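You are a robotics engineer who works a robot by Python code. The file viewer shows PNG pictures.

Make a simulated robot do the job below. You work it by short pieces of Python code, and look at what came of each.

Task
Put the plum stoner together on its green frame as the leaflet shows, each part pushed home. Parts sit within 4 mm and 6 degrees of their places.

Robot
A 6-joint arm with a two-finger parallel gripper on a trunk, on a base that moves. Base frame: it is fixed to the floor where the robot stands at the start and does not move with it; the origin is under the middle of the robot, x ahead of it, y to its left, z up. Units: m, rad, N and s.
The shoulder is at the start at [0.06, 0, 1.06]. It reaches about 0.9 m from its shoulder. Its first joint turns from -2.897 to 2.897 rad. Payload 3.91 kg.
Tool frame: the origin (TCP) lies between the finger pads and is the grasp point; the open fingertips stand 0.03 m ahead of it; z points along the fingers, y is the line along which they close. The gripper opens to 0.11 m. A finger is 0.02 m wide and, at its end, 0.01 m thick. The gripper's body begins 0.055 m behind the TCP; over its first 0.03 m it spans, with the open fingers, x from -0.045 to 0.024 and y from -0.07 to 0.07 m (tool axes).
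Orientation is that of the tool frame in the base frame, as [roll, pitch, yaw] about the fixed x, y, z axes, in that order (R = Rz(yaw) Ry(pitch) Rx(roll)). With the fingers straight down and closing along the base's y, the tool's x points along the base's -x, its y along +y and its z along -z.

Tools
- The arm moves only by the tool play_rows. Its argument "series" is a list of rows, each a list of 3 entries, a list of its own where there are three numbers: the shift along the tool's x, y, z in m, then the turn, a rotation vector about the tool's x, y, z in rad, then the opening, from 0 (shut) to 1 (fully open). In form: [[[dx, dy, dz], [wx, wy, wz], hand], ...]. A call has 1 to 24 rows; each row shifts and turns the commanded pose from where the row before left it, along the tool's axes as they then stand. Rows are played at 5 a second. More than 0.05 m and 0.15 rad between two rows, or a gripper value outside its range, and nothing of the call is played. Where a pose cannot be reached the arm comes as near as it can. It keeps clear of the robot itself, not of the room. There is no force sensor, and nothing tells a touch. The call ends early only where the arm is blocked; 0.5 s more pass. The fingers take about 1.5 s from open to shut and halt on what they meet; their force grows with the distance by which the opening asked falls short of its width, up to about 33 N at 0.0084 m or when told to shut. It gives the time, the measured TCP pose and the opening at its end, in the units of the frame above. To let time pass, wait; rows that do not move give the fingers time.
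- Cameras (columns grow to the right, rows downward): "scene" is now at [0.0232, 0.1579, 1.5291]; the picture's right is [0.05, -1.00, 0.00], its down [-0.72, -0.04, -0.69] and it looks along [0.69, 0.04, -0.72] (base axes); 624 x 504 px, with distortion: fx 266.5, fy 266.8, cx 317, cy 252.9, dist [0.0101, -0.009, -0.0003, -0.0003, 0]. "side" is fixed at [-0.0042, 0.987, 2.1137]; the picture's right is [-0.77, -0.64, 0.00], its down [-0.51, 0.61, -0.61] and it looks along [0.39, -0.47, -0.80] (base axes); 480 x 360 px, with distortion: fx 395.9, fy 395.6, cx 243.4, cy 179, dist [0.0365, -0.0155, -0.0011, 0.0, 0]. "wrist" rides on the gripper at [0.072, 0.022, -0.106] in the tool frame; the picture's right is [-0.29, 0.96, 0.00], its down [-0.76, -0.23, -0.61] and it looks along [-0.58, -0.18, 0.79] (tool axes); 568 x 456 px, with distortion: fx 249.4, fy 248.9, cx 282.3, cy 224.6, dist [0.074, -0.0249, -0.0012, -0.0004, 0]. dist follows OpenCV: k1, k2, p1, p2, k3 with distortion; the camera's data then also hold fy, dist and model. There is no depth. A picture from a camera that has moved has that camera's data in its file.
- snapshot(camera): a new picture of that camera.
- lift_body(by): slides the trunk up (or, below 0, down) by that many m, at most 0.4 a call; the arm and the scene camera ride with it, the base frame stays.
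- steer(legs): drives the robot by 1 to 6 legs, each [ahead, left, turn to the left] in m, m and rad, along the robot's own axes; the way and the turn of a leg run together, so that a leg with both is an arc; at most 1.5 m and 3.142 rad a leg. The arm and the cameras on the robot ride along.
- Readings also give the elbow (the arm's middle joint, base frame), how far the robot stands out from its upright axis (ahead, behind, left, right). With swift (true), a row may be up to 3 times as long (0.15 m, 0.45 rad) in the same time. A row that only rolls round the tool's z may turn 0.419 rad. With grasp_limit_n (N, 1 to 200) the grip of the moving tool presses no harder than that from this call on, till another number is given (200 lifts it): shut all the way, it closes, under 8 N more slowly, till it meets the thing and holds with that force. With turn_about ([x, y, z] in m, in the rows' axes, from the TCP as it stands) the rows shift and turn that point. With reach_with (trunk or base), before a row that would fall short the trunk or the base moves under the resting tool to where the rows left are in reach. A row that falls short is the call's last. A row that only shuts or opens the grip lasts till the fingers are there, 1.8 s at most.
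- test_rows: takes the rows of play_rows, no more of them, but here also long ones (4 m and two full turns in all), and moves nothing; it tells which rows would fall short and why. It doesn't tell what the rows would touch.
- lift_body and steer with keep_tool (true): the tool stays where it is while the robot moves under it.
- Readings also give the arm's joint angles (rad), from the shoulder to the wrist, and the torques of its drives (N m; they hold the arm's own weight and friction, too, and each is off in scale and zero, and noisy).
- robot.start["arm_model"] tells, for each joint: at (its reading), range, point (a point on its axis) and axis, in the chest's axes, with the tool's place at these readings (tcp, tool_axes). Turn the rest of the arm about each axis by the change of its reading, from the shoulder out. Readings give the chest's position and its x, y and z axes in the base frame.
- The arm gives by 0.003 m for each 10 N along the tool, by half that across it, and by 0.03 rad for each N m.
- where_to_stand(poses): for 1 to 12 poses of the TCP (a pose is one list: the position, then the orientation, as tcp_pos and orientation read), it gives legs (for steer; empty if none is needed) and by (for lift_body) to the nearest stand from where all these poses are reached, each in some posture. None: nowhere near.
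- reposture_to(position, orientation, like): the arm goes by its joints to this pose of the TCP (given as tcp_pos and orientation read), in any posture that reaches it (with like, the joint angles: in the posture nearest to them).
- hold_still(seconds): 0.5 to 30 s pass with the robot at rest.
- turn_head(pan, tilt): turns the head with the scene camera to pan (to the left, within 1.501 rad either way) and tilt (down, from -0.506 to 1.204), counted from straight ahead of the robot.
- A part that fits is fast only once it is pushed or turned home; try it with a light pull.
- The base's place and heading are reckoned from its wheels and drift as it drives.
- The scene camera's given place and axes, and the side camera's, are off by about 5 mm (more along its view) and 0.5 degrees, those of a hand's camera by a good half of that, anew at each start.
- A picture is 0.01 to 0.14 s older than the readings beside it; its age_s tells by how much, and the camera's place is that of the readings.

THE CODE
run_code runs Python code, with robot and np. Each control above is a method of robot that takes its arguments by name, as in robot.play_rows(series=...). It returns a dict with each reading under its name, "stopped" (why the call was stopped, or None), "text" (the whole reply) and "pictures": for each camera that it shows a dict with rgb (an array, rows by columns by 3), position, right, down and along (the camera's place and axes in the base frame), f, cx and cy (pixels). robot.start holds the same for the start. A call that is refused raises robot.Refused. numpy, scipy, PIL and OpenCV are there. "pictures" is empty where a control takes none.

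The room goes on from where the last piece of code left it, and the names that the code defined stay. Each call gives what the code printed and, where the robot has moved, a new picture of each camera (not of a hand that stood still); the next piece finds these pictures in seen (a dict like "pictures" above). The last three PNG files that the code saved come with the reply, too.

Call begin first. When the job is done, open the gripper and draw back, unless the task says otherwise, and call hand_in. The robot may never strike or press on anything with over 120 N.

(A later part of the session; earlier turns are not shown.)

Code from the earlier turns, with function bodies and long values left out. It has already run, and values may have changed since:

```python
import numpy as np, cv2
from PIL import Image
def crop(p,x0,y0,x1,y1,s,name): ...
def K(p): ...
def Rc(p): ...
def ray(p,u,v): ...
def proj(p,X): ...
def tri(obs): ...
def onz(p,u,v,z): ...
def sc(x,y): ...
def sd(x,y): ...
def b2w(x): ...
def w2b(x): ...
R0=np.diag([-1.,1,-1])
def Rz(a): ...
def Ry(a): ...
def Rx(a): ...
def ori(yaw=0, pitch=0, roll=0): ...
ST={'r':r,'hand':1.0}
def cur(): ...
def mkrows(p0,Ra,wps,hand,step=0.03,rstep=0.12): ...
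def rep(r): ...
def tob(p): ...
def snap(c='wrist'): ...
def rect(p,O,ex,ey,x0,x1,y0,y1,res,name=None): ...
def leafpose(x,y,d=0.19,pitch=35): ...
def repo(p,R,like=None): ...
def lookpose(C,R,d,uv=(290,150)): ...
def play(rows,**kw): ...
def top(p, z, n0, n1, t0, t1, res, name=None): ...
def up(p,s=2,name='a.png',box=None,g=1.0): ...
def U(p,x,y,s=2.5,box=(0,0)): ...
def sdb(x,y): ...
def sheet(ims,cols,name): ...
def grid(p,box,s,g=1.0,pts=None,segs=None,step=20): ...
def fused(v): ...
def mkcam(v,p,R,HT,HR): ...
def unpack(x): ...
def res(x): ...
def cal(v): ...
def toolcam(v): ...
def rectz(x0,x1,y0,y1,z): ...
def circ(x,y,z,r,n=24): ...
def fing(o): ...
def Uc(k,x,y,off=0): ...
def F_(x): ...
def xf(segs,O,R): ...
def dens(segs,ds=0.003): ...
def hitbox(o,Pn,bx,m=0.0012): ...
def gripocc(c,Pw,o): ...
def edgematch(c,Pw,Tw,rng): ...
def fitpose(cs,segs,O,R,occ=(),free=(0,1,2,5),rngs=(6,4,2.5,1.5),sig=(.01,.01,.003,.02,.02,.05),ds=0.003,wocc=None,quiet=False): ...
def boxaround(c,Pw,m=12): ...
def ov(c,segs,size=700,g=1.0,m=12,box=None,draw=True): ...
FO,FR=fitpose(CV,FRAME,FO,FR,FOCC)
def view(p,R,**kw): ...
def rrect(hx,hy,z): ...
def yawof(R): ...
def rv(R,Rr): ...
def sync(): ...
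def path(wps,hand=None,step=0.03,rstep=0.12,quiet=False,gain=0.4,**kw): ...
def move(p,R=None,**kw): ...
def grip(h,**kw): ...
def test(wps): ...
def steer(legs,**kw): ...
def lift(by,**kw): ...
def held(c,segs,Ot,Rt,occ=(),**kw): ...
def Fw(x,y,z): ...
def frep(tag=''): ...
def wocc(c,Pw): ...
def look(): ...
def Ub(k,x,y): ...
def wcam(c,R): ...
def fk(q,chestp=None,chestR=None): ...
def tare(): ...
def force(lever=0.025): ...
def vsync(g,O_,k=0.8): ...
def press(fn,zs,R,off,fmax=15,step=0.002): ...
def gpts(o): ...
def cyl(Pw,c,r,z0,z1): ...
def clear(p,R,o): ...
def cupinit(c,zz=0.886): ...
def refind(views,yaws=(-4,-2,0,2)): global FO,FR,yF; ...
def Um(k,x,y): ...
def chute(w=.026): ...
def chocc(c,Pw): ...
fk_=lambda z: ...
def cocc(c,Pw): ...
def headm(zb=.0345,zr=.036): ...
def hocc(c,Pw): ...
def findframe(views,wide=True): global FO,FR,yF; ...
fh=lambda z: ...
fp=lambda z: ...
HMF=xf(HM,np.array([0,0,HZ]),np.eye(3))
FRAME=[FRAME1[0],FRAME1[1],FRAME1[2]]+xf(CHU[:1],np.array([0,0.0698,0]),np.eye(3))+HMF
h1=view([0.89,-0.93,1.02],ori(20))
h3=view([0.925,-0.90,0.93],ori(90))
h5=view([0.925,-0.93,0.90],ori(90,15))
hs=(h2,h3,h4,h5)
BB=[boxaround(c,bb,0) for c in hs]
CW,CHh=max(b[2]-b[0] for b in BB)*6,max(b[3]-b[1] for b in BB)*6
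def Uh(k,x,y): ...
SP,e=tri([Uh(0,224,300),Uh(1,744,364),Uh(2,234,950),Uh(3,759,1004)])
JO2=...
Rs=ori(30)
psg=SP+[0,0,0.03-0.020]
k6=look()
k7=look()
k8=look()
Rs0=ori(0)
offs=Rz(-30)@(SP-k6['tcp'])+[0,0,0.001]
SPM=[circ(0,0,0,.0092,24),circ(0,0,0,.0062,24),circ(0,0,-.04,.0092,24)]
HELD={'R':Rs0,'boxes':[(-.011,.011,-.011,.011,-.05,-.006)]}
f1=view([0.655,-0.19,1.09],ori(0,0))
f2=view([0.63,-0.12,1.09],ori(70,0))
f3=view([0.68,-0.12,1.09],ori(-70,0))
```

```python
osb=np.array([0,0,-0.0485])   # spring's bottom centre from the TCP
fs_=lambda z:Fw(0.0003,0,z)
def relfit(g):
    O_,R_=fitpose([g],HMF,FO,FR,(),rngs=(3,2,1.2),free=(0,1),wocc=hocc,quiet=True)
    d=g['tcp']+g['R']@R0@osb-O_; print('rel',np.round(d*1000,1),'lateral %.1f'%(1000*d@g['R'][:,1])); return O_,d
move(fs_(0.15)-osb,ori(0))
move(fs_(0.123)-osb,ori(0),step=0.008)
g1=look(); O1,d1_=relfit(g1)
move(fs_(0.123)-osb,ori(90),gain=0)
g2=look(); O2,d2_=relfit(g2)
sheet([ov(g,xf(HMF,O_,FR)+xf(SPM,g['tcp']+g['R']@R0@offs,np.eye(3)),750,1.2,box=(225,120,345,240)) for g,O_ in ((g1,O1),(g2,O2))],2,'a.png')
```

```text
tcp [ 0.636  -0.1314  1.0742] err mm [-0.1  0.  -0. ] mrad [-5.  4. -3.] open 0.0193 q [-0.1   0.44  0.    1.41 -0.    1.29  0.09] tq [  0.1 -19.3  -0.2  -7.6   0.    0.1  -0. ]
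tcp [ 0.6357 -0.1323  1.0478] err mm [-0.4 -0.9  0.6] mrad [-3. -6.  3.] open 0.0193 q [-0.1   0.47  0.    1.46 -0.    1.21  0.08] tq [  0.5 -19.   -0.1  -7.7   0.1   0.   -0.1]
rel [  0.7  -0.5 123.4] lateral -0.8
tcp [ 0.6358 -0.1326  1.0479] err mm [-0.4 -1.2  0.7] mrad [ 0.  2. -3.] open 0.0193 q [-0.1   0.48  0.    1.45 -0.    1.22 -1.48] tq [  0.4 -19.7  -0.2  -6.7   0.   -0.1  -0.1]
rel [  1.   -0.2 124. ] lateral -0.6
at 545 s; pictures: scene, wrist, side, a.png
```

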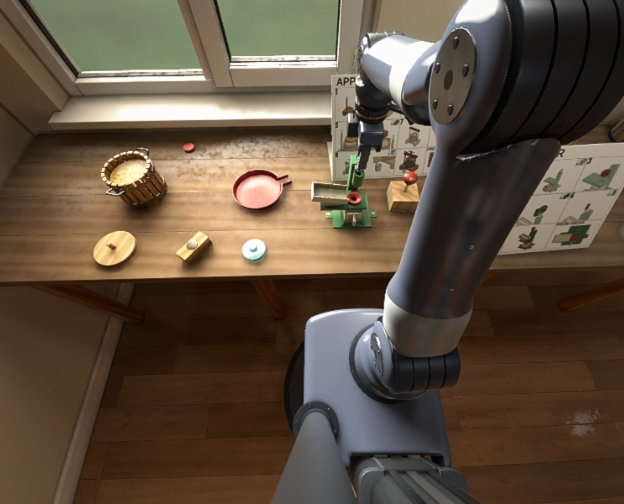

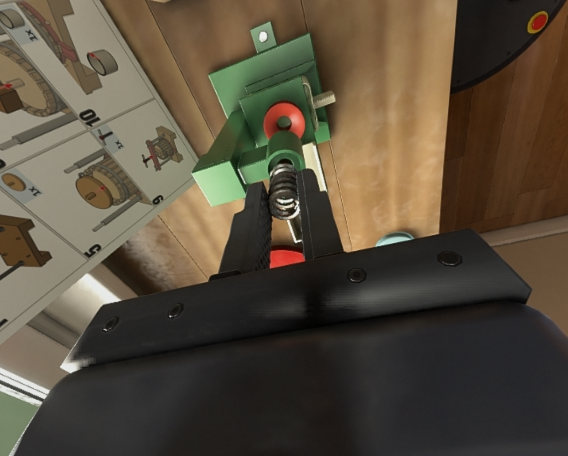

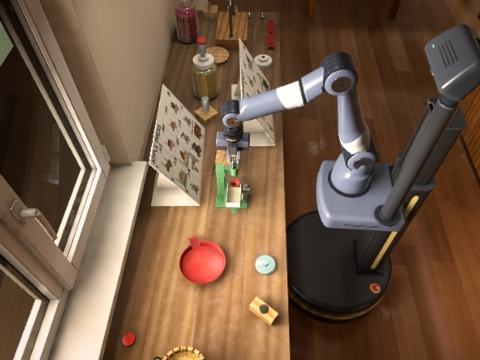

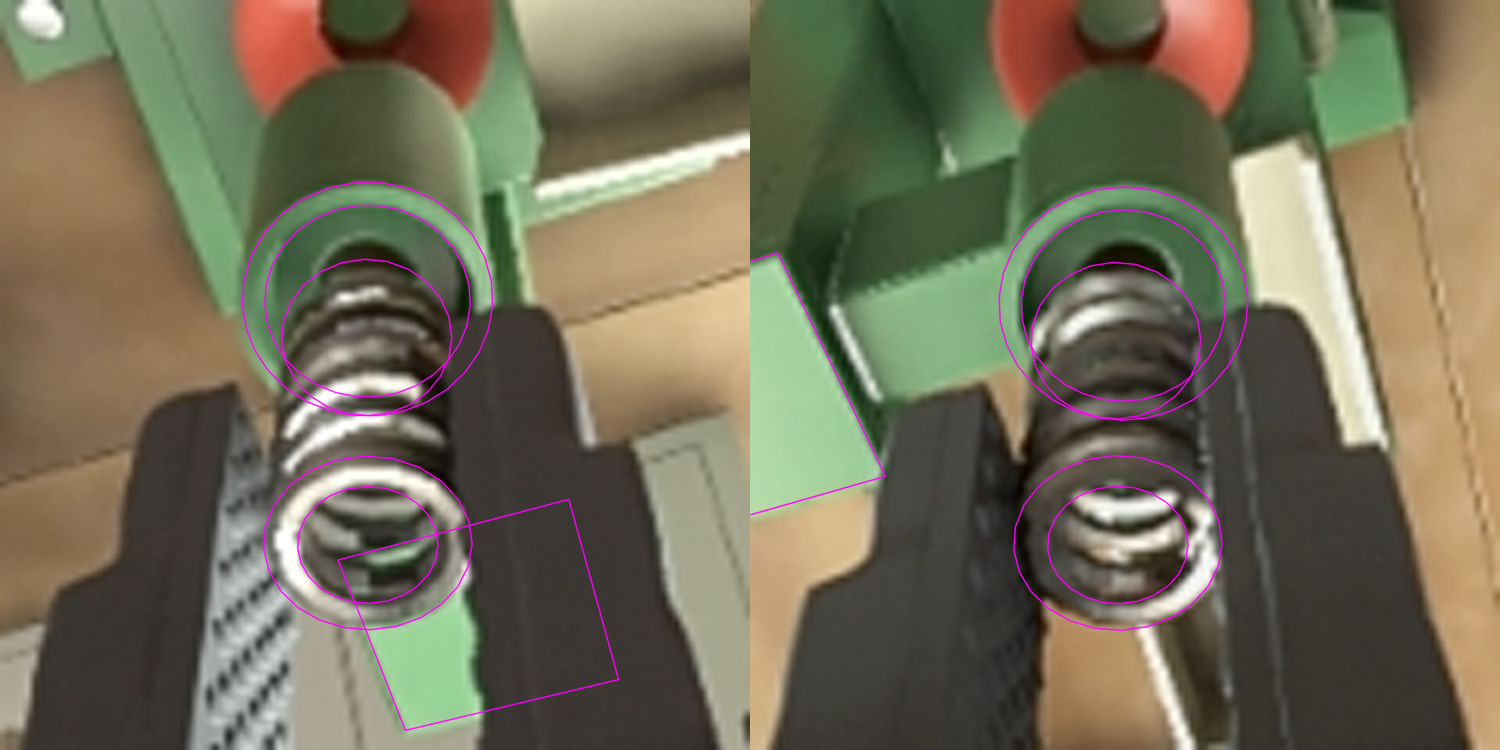

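```python
fs_=lambda z:Fw(0.0003-0.0008,0.0003,z)
move(fs_(0.119)-osb,ori(90),step=0.003,gain=0); tare()
press(fs_,[.116,.114,.112,.110,.1085,.107,.1055,.104,.1025],ori(90),osb,fmax=5,step=0.0015)
g3=look(); O3,d3=relfit(g3)
Image.fromarray(ov(g3,xf(HMF,O3,FR)+xf(SPM,g3['tcp']+g3['R']@R0@offs,np.eye(3)),750,1.2,box=(225,120,345,240))).save('a.png')
```

```text
tcp [ 0.6354 -0.1316  1.0434] err mm [ 0.  -0.5  0.2] mrad [-2.  4. -7.] open 0.0193 q [-0.1   0.48  0.    1.46 -0.    1.21 -1.48] tq [ -0.  -20.6  -0.2  -7.1   0.1  -0.1   0. ]
cmd 116.0 at [ -0.    1.4 117.3] F [-0.2  0.1 -0.2] open 0.0193
cmd 114.0 at [  1.2  -0.7 116. ] F [0.  0.5 1. ] open 0.0193
cmd 112.0 at [  0.    0.7 112.2] F [-0.1  0.5  1.6] open 0.0193
cmd 110.0 at [ -0.1   0.1 112.7] F [-0.2  0.7  2. ] open 0.0193
cmd 108.5 at [ -0.3   0.2 112.5] F [-0.6 -0.9  8.6] open 0.0193
rel [ -0.9  -1.  112. ] lateral 0.9
at 550 s; pictures: scene, wrist, side, a.png
```

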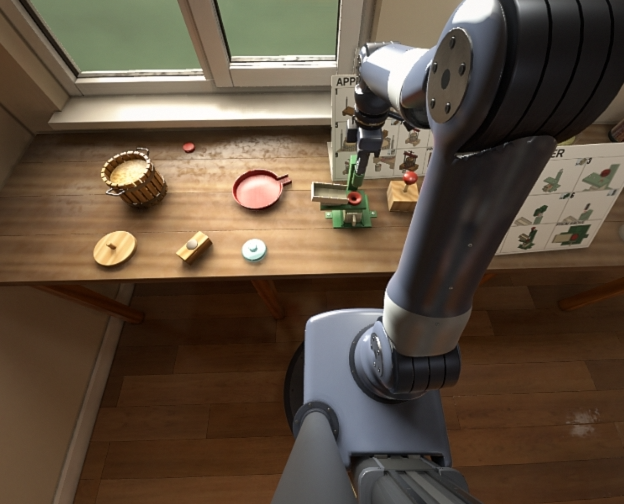

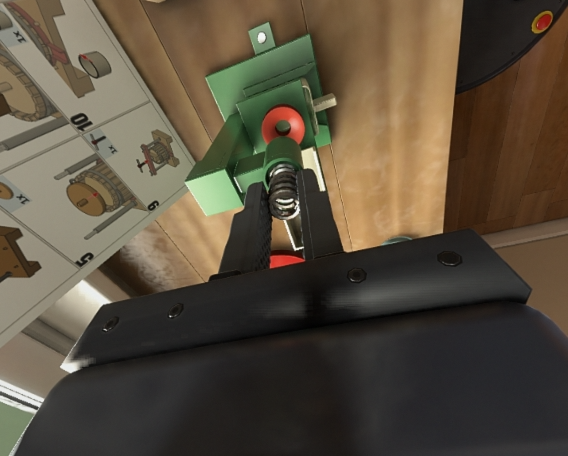

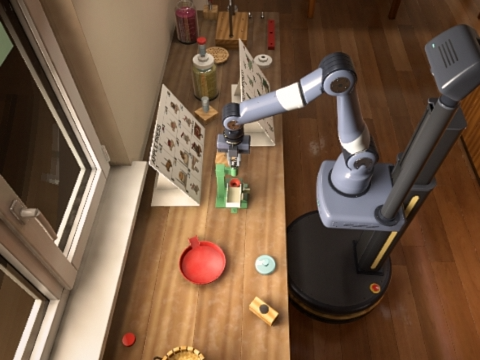

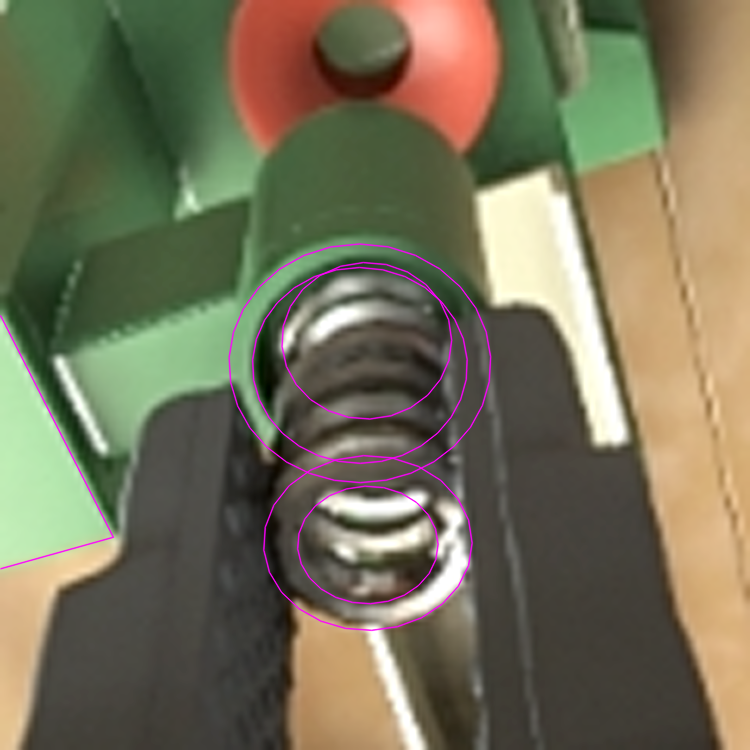

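```python
press(fs_,[.107,.1055,.104,.1025],ori(90),osb,fmax=17,step=0.0015)
g4=look(); O4,d4=relfit(g4)
press(fs_,[.110,.1115,.113,.1145],ori(90),osb,fmax=6,step=0.002)
g5=look(); O5,d5=relfit(g5)
sheet([ov(g,xf(SPM,g['tcp']+g['R']@R0@offs,np.eye(3)),700,1.2,box=(225,120,345,240)) for g in (g4,g5)],2,'a.png')
```

```text
cmd 107.0 at [ -0.5   0.2 112.3] F [-0.8 -0.8 11.5] open 0.0193
cmd 105.5 at [ -0.8  -1.  110.6] F [-2.2 -1.  12.9] open 0.0193
cmd 104.0 at [ -1.6  -0.2 108.3] F [-2.2  0.4 13.1] open 0.0194
cmd 102.5 at [ -0.7  -0.4 106.8] F [-2.7 -0.2 14. ] open 0.0194
rel [ -0.4  -1.1 106.7] lateral 0.5
cmd 110.0 at [  1.    0.5 110.2] F [ 0.4  0.3 -0.2] open 0.0192
cmd 111.5 at [ -0.5   0.3 112.5] F [0.1 0.4 0. ] open 0.0192
cmd 113.0 at [  0.1   0.2 112.5] F [ 0.3  0.5 -0.7] open 0.0192
cmd 114.5 at [  0.3  -0.3 114.6] F [ 0.2  0.3 -0.4] open 0.0192
rel [  0.1  -1.4 114.8] lateral 0.1
at 556 s; pictures: scene, wrist, side, a.png
```

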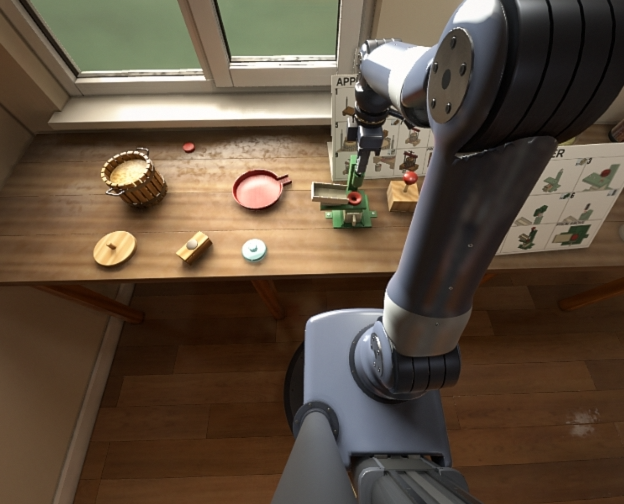

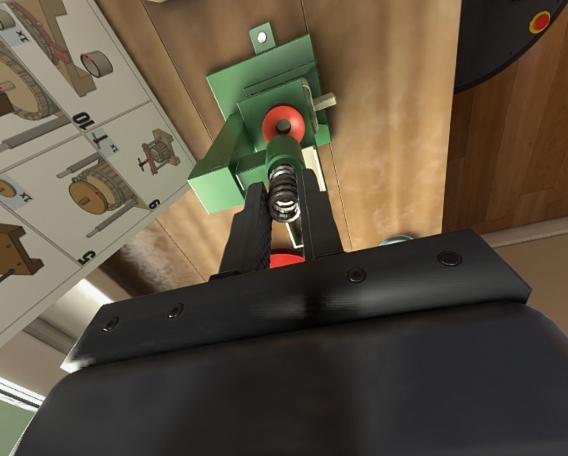

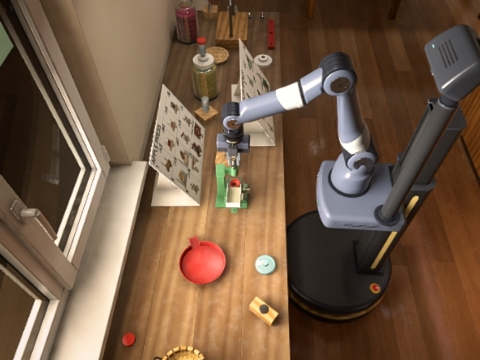

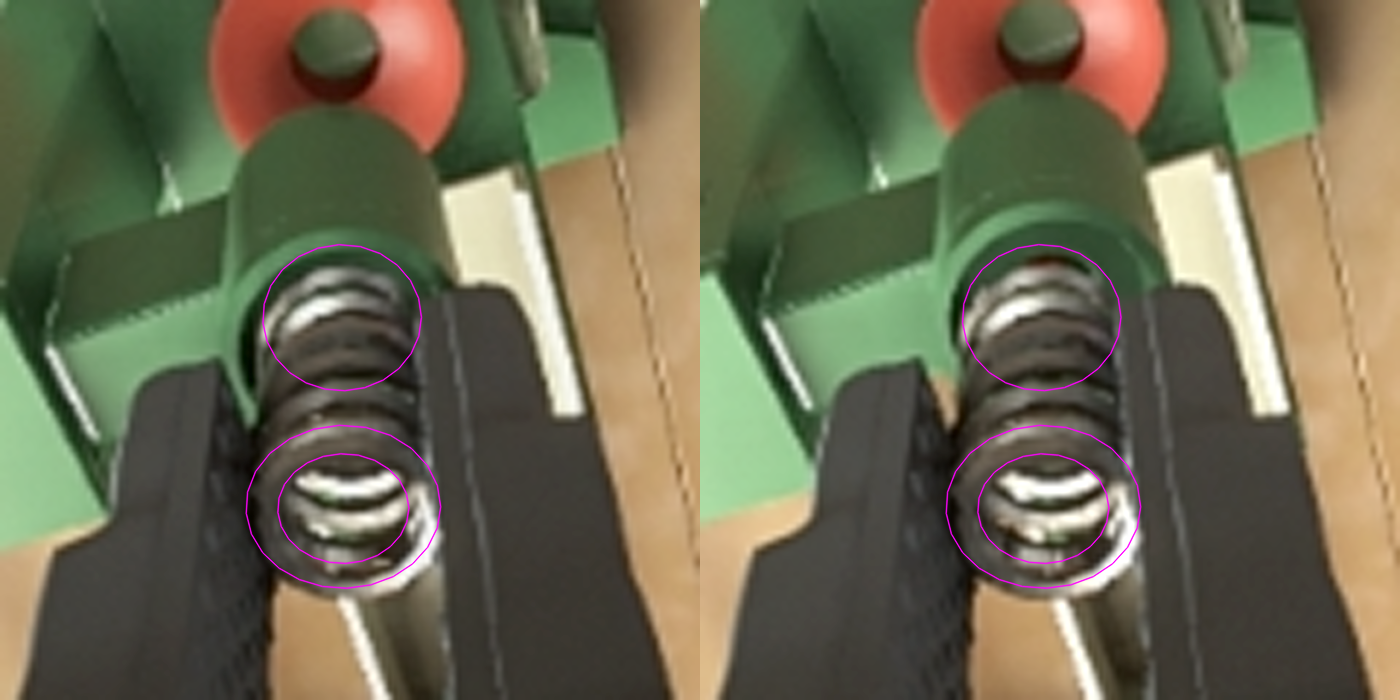

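```python
fs_=lambda z:Fw(0.0003-0.0012,0.0005,z)
press(fs_,[.112,.110,.1085,.107,.1055,.104],ori(90),osb,fmax=4,step=0.0015)
```

```text
cmd 112.0 at [ -0.7   1.4 112.5] F [ 0.   0.4 -0.1] open 0.0192
cmd 110.0 at [ -1.8  -0.2 111.6] F [-0.2  0.1  0.7] open 0.0192
cmd 108.5 at [ -0.7  -0.8 108.9] F [-0.1  0.2  0.6] open 0.0192
cmd 107.0 at [ -0.8   1.1 107.6] F [0.1 0.4 1.7] open 0.0192
cmd 105.5 at [ -0.8   1.1 107.5] F [0.2 1.  5.9] open 0.0192
at 559 s; pictures: scene, wrist, side
```

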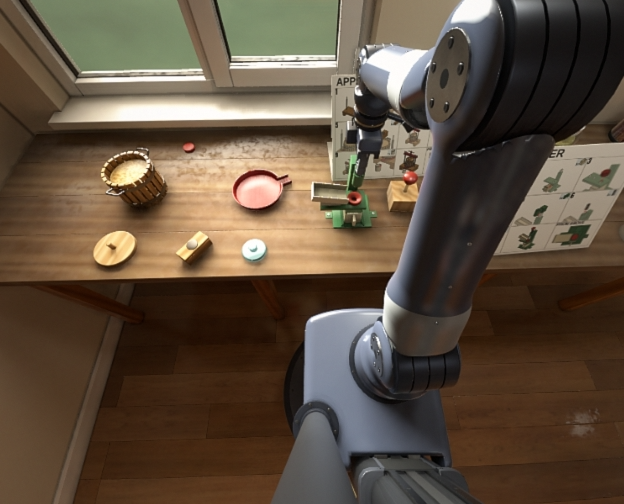

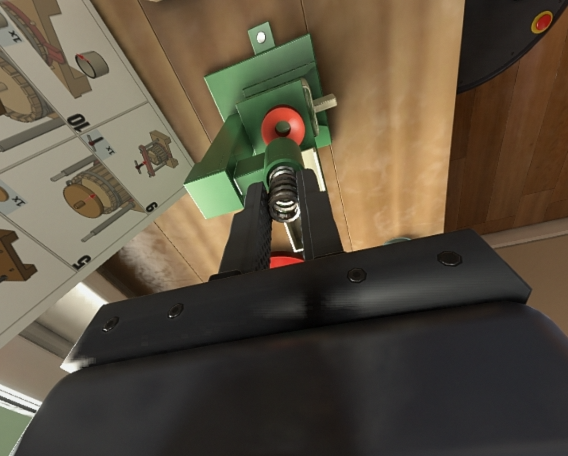

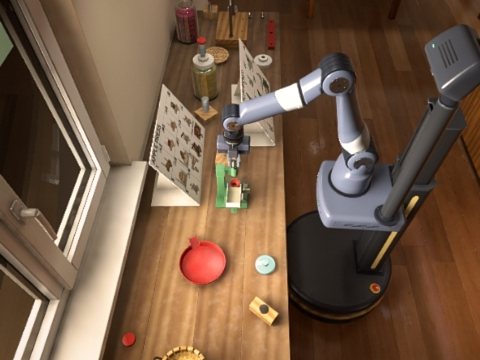

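```python
press(fs_,[.1068],ori(90),osb)
grip(0.22); grip(0.45)
g6=look()
move(fs_(0.15)-osb,ori(90),step=0.008)
HELD['boxes']=[]
f1=view(Fw(0,0,0.21),ori(90,0),hand=1.0)
f2=view(Fw(0,-0.04,0.20),ori(90,20))
f3=view(Fw(-0.04,0,0.20),ori(0,20))
f4=view(Fw(0.072,-0.022,0.205),ori(0,0))
move(Fw(0,0,0.21),ori(-45,0))
f5=view(Fw(0,0.04,0.20),ori(-90,20))
hs=(g6,f1,f2,f3,f4,f5)
bb=np.array([Fw(a_,b,c) for a_ in(-.017,.017) for b in(-.017,.017) for c in (.105,.153)])
BB=[boxaround(c,bb,0) for c in hs]; print(BB)
sheet([grid(c,bx,5,1.2) for c,bx in zip(hs,BB)],3,'a.png'); CW,CHh=max(b[2]-b[0] for b in BB)*5,max(b[3]-b[1] for b in BB)*5; print(CW,CHh)
```

```text
cmd 106.8 at [ -0.9   1.2 107.5] F [ 0.9 -0.4  0.4] open 0.0192
opening 0.0241
opening 0.049
tcp [ 0.6336 -0.1322  1.0748] err mm [-1.3 -1.3  0.6] mrad [ 1.  4. -0.] open 0.049 q [-0.1   0.44  0.    1.41  0.    1.29 -1.49] tq [ -0.  -18.8  -0.3  -7.7  -0.    0.1  -0. ]
tcp [ 0.636  -0.1311  1.0852] err mm [ 0.1  0.3 -0.5] mrad [-2. -1. -1.] open 0.1094 q [-0.1   0.43  0.    1.39  0.    1.32 -1.49] tq [  0.4 -19.5  -0.3  -7.7   0.1  -0.1  -0.1]
tcp [ 0.634  -0.1712  1.0758] err mm [-2.4  0.2  0.1] mrad [ 2. -3. -1.] open 0.1094 q [ 0.15  0.47  0.    1.42  0.36  1.33 -1.84] tq [ -0.  -20.2   0.   -6.9   0.3   0.   -0. ]
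tcp [ 0.5977 -0.1328  1.0756] err mm [ 1.8 -0.8 -0.1] mrad [-3.  3. -1.] open 0.1094 q [-0.12  0.18  0.    1.78 -0.05  0.84  0.14] tq [  0.4 -12.3  -0.2  -7.8   0.   -0.4  -0.1]
tcp [ 0.7096 -0.1521  1.0805] err mm [ 1.4  0.3 -0.2] mrad [ 3.  5. -0.] open 0.1094 q [-0.04  0.63  0.    1.11  0.    1.4   0.03] tq [  0.3 -24.1   0.   -7.7  -0.   -0.1  -0.1]
tcp [ 0.636  -0.1302  1.0853] err mm [ 0.2  1.2 -0.4] mrad [ 0. -5.  3.] open 0.1094 q [-0.1   0.43  0.    1.4  -0.    1.31  0.87] tq [  0.3 -18.2  -0.4  -7.7   0.1   0.   -0.1]
tcp [ 0.6348 -0.0912  1.0754] err mm [-0.5  0.3 -0.3] mrad [ 0. -3.  0.] open 0.1094 q [-0.34  0.51  0.    1.36 -0.34  1.4   1.97] tq [ -0.  -20.3  -0.4  -7.1  -0.4   0.1  -0.1]
[(239, 142, 320, 244), (251, 118, 312, 195), (257, 128, 316, 211), (259, 125, 318, 209), (231, 0, 320, 79), (259, 128, 317, 211)]
445 510
at 579 s; pictures: scene, wrist, side, a.png
```

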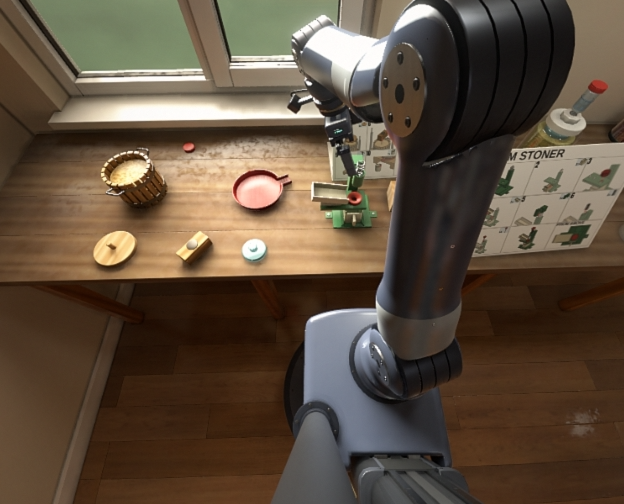

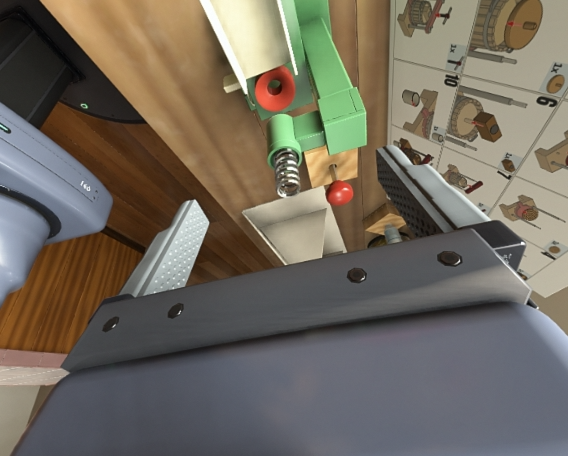

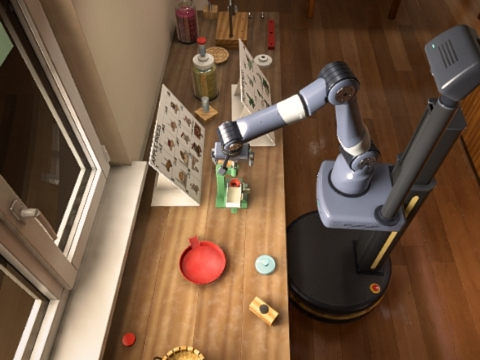

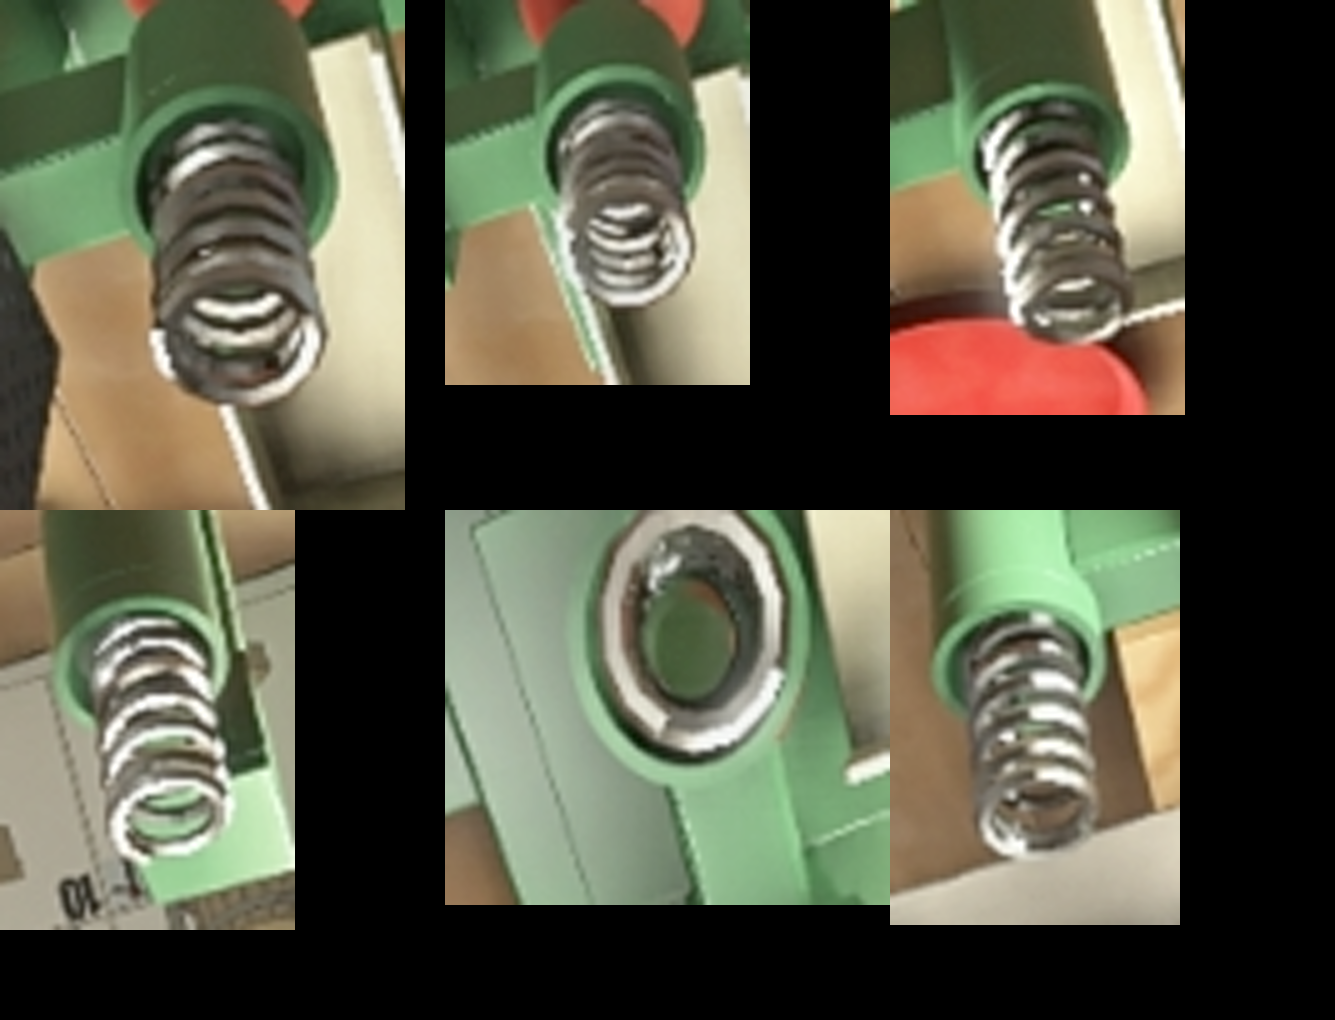

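```python
def Uh(k,x,y): return U(hs[k],x-CW*(k%3),y-CHh*(k//3),5,BB[k])
x,e=tri([Uh(0,241,334),Uh(1,628,247),Uh(2,1071,301),Uh(3,170,815),Uh(4,697,625),Uh(5,1037,816)]); print('spring top',FR.T@(x-FO),e); STOP=x
x2,e=tri([Uh(0,231,185),Uh(1,622,143),Uh(2,1044,143),Uh(3,142,664),Uh(4,688,641),Uh(5,1020,657)]); print('rim',FR.T@(x2-FO),e, x-x2)
Kn=Fw(0.0466,-0.165,0.038); print('knob guess',Kn)
move(Fw(0,0,0.22),ori(-30,0))
p1=view([Kn[0]-0.02,Kn[1]+0.01,1.05],ori(0,0))
p2=view([Kn[0]-0.07,Kn[1]+0.01,1.0],ori(0,20))
p3=view([Kn[0]-0.02,Kn[1]+0.03,1.05],ori(-70,10))
p4=view([Kn[0]+0.01,Kn[1]+0.02,1.05],ori(-140,0))
hs=(p1,p2,p3,p4)
bb=np.array([Kn+[a_,b,c] for a_ in(-.04,.04) for b in(-.04,.04) for c in (-.07,.02)])
BB=[boxaround(c,bb,0) for c in hs]; print(BB)
sheet([grid(c,bx,5,1.2) for c,bx in zip(hs,BB)],2,'a.png'); CW,CHh=max(b[2]-b[0] for b in BB)*5,max(b[3]-b[1] for b in BB)*5; print(CW,CHh)
```

```text
spring top [-0.0021  0.0011  0.1478] [[-0.6, 0.9], [-1.0, -0.1], [-0.3, 1.1], [-0.3, -1.3], [-1.5, -1.6], [-0.1, -0.1]]
rim [-0.0016  0.      0.1128] [[-0.8, -0.2], [-1.3, 1.6], [-0.9, 0.5], [-0.7, -1.8], [-0.6, -1.8], [-0.5, 0.9]] [-0.0006  0.0011  0.035 ]
knob guess [ 0.6848 -0.2957  0.9137]
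tcp [ 0.6377 -0.1325  1.095 ] err mm [ 1.8 -1.1 -0.7] mrad [0. 2. 1.] open 0.1094 q [-0.1   0.43  0.    1.36  0.    1.35  0.61] tq [  0.  -18.7  -0.1  -7.4   0.   -0.1   0. ]
tcp [ 0.6639 -0.2837  1.0499] err mm [-0.9  2.  -0.1] mrad [-1.  5. -3.] open 0.1094 q [ 0.23  0.58  0.    1.29  0.    1.28 -0.24] tq [  0.2 -22.7  -0.1  -7.1  -0.   -0.   -0.1]
tcp [ 0.613  -0.2855  0.9999] err mm [-1.8  0.2 -0.1] mrad [-2. -4.  2.] open 0.1094 q [ 0.31  0.39  0.    1.79  0.18  0.63 -0.46] tq [ -0.1 -16.2  -0.2  -6.5   0.1  -0.3  -0. ]
tcp [ 0.6654 -0.2661  1.0497] err mm [ 0.6 -0.3 -0.3] mrad [ 0.  1. -7.] open 0.1094 q [ 0.13  0.52  0.    1.38 -0.17  1.16  1.15] tq [  0.5 -20.7   0.2  -7.8   0.   -0.1  -0. ]
tcp [ 0.695  -0.2763  1.05  ] err mm [ 0.2 -0.5  0. ] mrad [-3. -1.  3.] open 0.1094 q [ 0.2   0.64  0.    1.18 -0.    1.31  2.23] tq [ -0.2 -24.3  -0.3  -7.4  -0.1  -0.1  -0.1]
[(219, 86, 326, 208), (224, 88, 333, 231), (250, 67, 349, 185), (242, 76, 358, 205)]
580 715
at 591 s; pictures: scene, wrist, side, a.png
```

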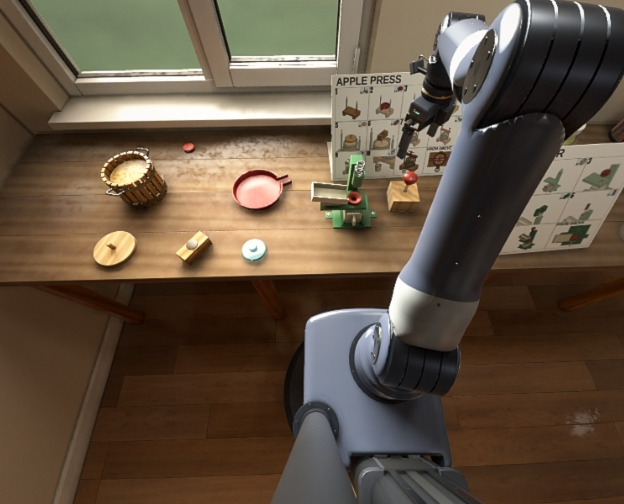

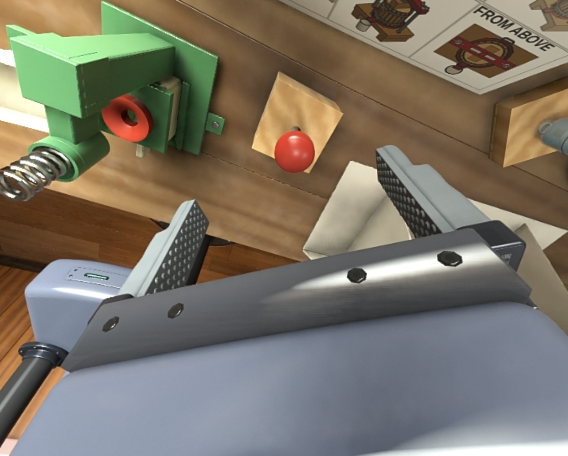

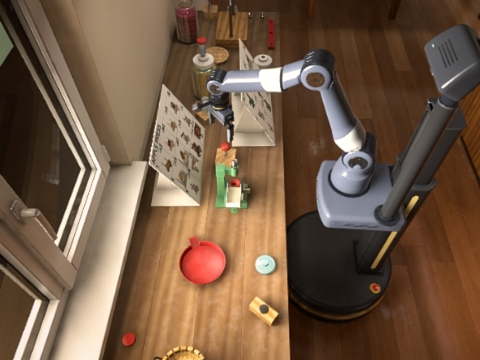

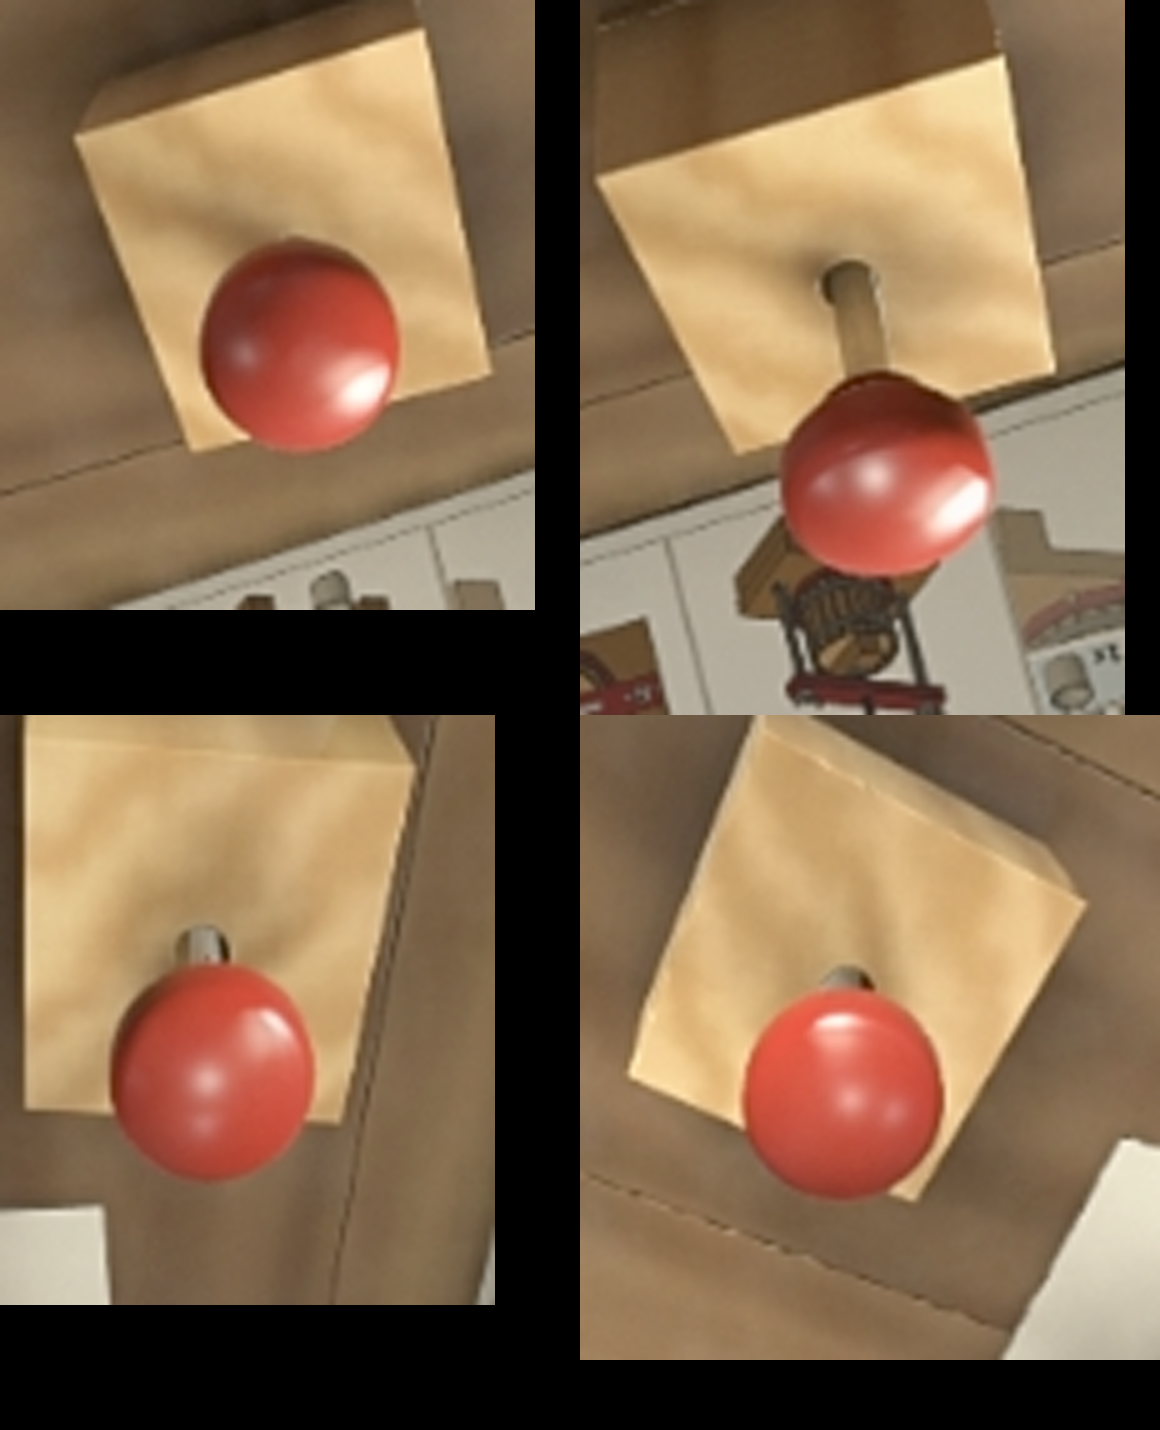

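```python
def Uh(k,x,y): return U(hs[k],x-CW*(k%2),y-CHh*(k//2),5,BB[k])
KN,e=tri([Uh(0,301,346),Uh(1,887,482),Uh(2,212,1072),Uh(3,843,1096)]); print('knob',KN,e)
cn=[]
for o in ([Uh(0,75,135),Uh(1,596,180),Uh(2,26,1109),Uh(3,916,1202)],[Uh(0,424,29),Uh(1,1004,55),Uh(2,27,733),Uh(3,628,1075)],[Uh(0,492,373),Uh(1,1056,371),Uh(2,416,767),Uh(3,764,724)],[Uh(0,192,452),Uh(1,737,455),Uh(2,341,1122),Uh(3,1087,905)]):
    x,e=tri(o); cn.append(x); print(x,e)
BC=np.mean(cn,0); print('block top',BC,'hole',onz(*Uh(1,849,283),BC[2]),onz(*Uh(2,203,950),BC[2]))
def ell(c,O,a,b,n=40):
    Sc=np.diag([a,a,b]); o=np.linalg.solve(Sc,c['position']-O); L=np.linalg.norm(o); w=o/L; u=np.cross(w,[0.3,0.5,0.8]); u/=np.linalg.norm(u); v=np.cross(w,u); t=np.linspace(0,2*np.pi,n+1)
    return O+(w/L+np.sqrt(1-1/L**2)*(np.cos(t)[:,None]*u+np.sin(t)[:,None]*v))@Sc
sheet([ov(c,[ell(c,KN,.02,.013),circ(BC[0],BC[1],BC[2],.0055)],400,1.2) for c in hs],4,'a.png')
```

```text
knob [ 0.6829 -0.2935  0.9154] [[-0.1, 0.1], [-0.1, -0.4], [0.3, 0.9], [-0.8, -0.3]]
[ 0.6446 -0.335   0.8567] [[-0.2, 0.3], [-0.2, -0.4], [0.3, 0.4], [-0.6, -0.1]]
[ 0.647  -0.2552  0.8561] [[0.0, -0.2], [-0.2, -0.0], [0.0, 0.9], [-0.6, -0.5]]
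[ 0.7265 -0.2577  0.8558] [[-0.2, 0.3], [-0.4, -0.1], [0.2, 0.1], [-0.8, -0.1]]
[ 0.7237 -0.337   0.8569] [[0.1, 0.0], [-0.3, -0.2], [0.0, 0.7], [-0.7, -0.5]]
block top [ 0.6854 -0.2962  0.8564] hole [ 0.6849 -0.296   0.8564] [ 0.6852 -0.2948  0.8564]
at 591 s; pictures: a.png
```

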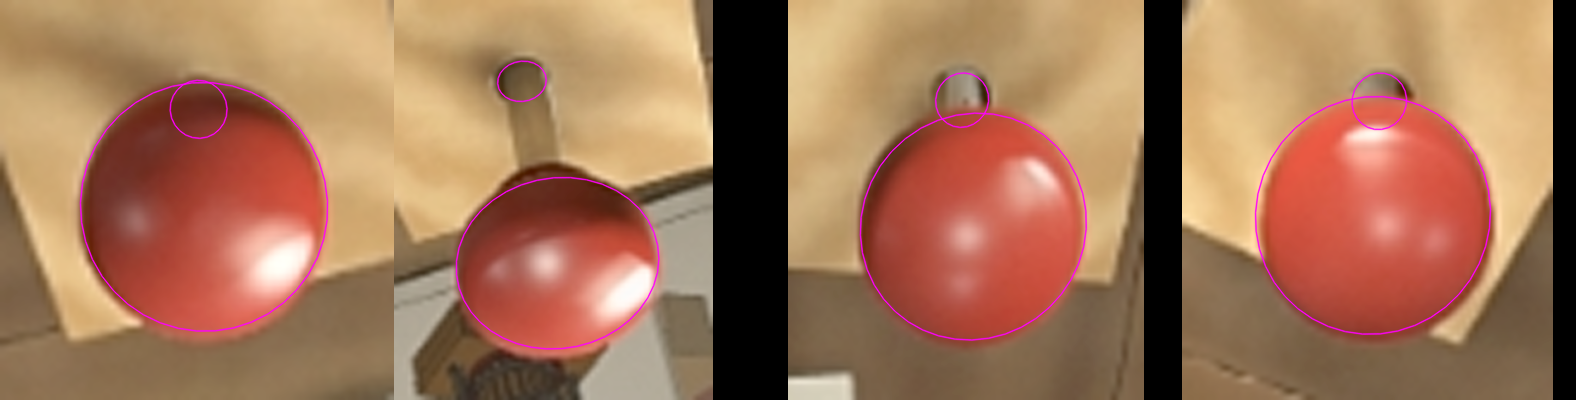

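```python
Rp=ori(43); pp=np.array([BC[0]-0.0003,BC[1]+0.0003,0.9165+0.014])
path([([0.69,-0.28,1.05],ori(-50)),([pp[0],pp[1],1.02],Rp)],hand=0.62)
move(pp+[0,0,.04],Rp,step=0.012)
move(pp,Rp,step=0.008)
k6=look()
grip(0.45); grip(0,grasp_limit_n=7); grip(0); grip(0,grasp_limit_n=200)
k7=look(); tare()
for dz in (0.005,0.015,0.03,0.045,0.06,0.075):
    move(pp+[0,0,dz],Rp,step=0.005,gain=0.1,quiet=True); F=force(); print(dz,np.round(F,1),ST['r']['opening'])
    if np.linalg.norm(F)>9: break
k8=look()
sheet([grid(k,(225,90,345,250),4.5,1.2) for k in (k6,k7,k8)],3,'a.png')
```

```text
tcp [ 0.6845 -0.2971  1.0205] err mm [-0.6 -1.2  0.5] mrad [6. 0. 4.] open 0.068 q [ 0.24  0.66  0.    1.25  0.    1.23 -1.01] tq [  0.5 -23.4  -0.2  -7.8   0.    0.1  -0. ]
tcp [ 0.6861 -0.2981  0.9709] err mm [ 1.  -2.1  0.4] mrad [ 5.  0. -1.] open 0.068 q [ 0.24  0.73  0.    1.3   0.    1.12 -1.01] tq [  0.5 -24.6   0.2  -7.    0.   -0.   -0.1]
tcp [ 0.6859 -0.2961  0.9291] err mm [ 0.8 -0.2 -1.4] mrad [-5.  1. -1.] open 0.068 q [ 0.24  0.79  0.    1.33 -0.    1.02 -1.  ] tq [  0.2 -26.4   0.1  -6.5   0.   -0.   -0.1]
opening 0.0492
opening 0.0391
opening 0.0391
opening 0.0384
0.005 [-0.1  0.4 -4. ] 0.0384
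0.015 [-0.3  0.3 -3.4] 0.0384
0.03 [ 0.2  0.5 -3.6] 0.0384
0.045 [-0.5  0.2 -2.9] 0.0384
0.06 [-0.2  0.4 -3.8] 0.0384
0.075 [-0.1  0.5 -3.5] 0.0384
at 613 s; pictures: scene, wrist, side, a.png
```

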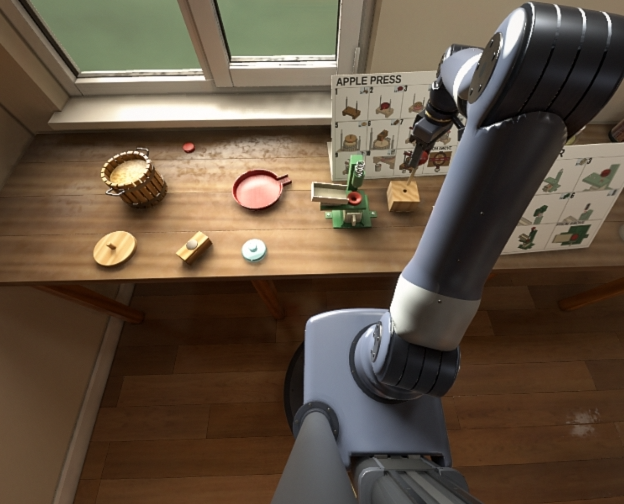

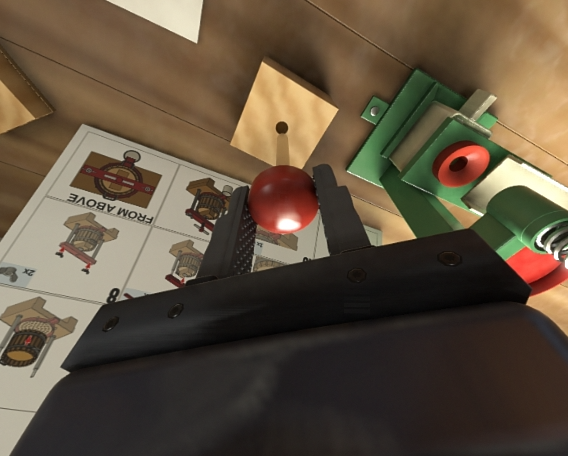

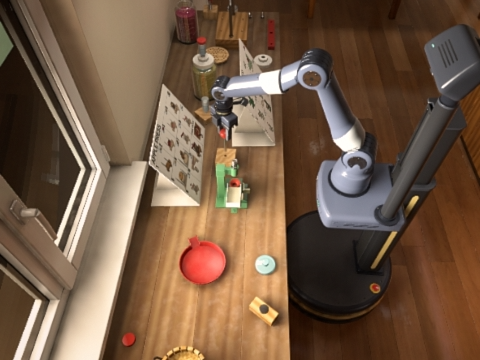

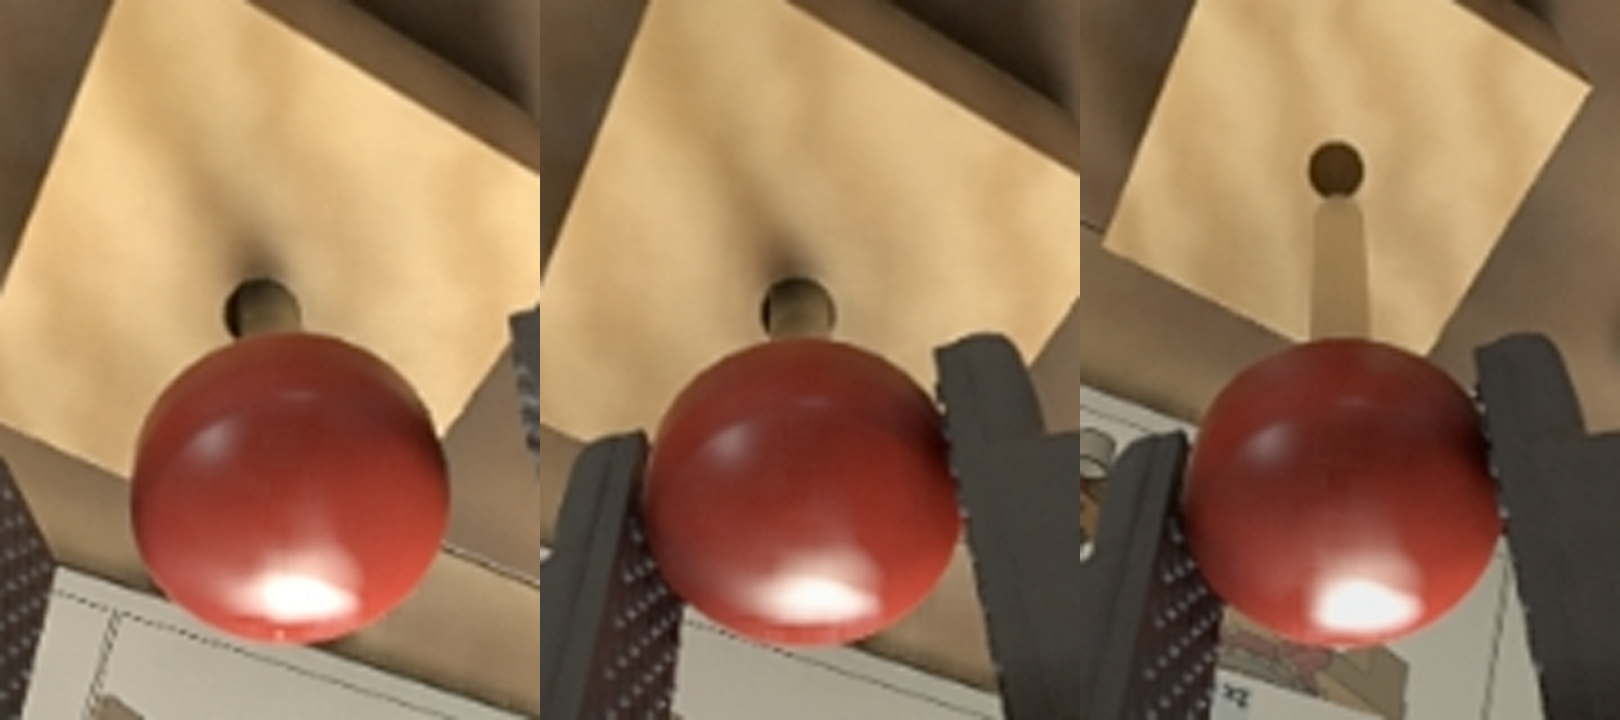

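```python
Pv=np.array([0.50,0.03,1.30])
test([([0.66,-0.27,1.2],Rp),(Pv,ori(0)),(Pv,ori(90)),(Pv,ori(0)),(Pv,ori(-90))])
path([([0.68,-0.29,1.12],Rp),([0.66,-0.25,1.22],Rp),(Pv,ori(0))],step=0.025)
r=robot.turn_head(pan=0.1,tilt=0.75)
SS=[]
for y in (0,90,0,-90):
    move(Pv,ori(y),quiet=True); w=look(); s=snap('scene'); s['tcpw'],s['Rw']=w['tcp'],w['R']; SS.append((s,w))
move(Pv,ori(0),quiet=True)
c0=proj(SS[0][0],Pv+[0,0,-0.06]); bxs=(int(c0[0]-30),int(c0[1]-55),int(c0[0]+30),int(c0[1]+55)); print(bxs)
sheet([grid(s,bxs,7,1.3) for s,w in SS],4,'a.png')
Image.fromarray(grid(SS[0][1],(235,110,335,245),7,1.3)).save('b.png')
```

```text
every row is in reach
tcp [0.4986 0.031  1.2989] err mm [-1.4  1.  -1.1] mrad [-7. -6. -0.] open 0.0384 q [-0.59  0.18  0.    1.06 -0.    1.9   0.58] tq [  0.3 -13.1   0.1  -8.    0.1  -0.1  -0. ]
(283, 187, 343, 297)
at 635 s; pictures: scene, wrist, side, a.png, b.png
```

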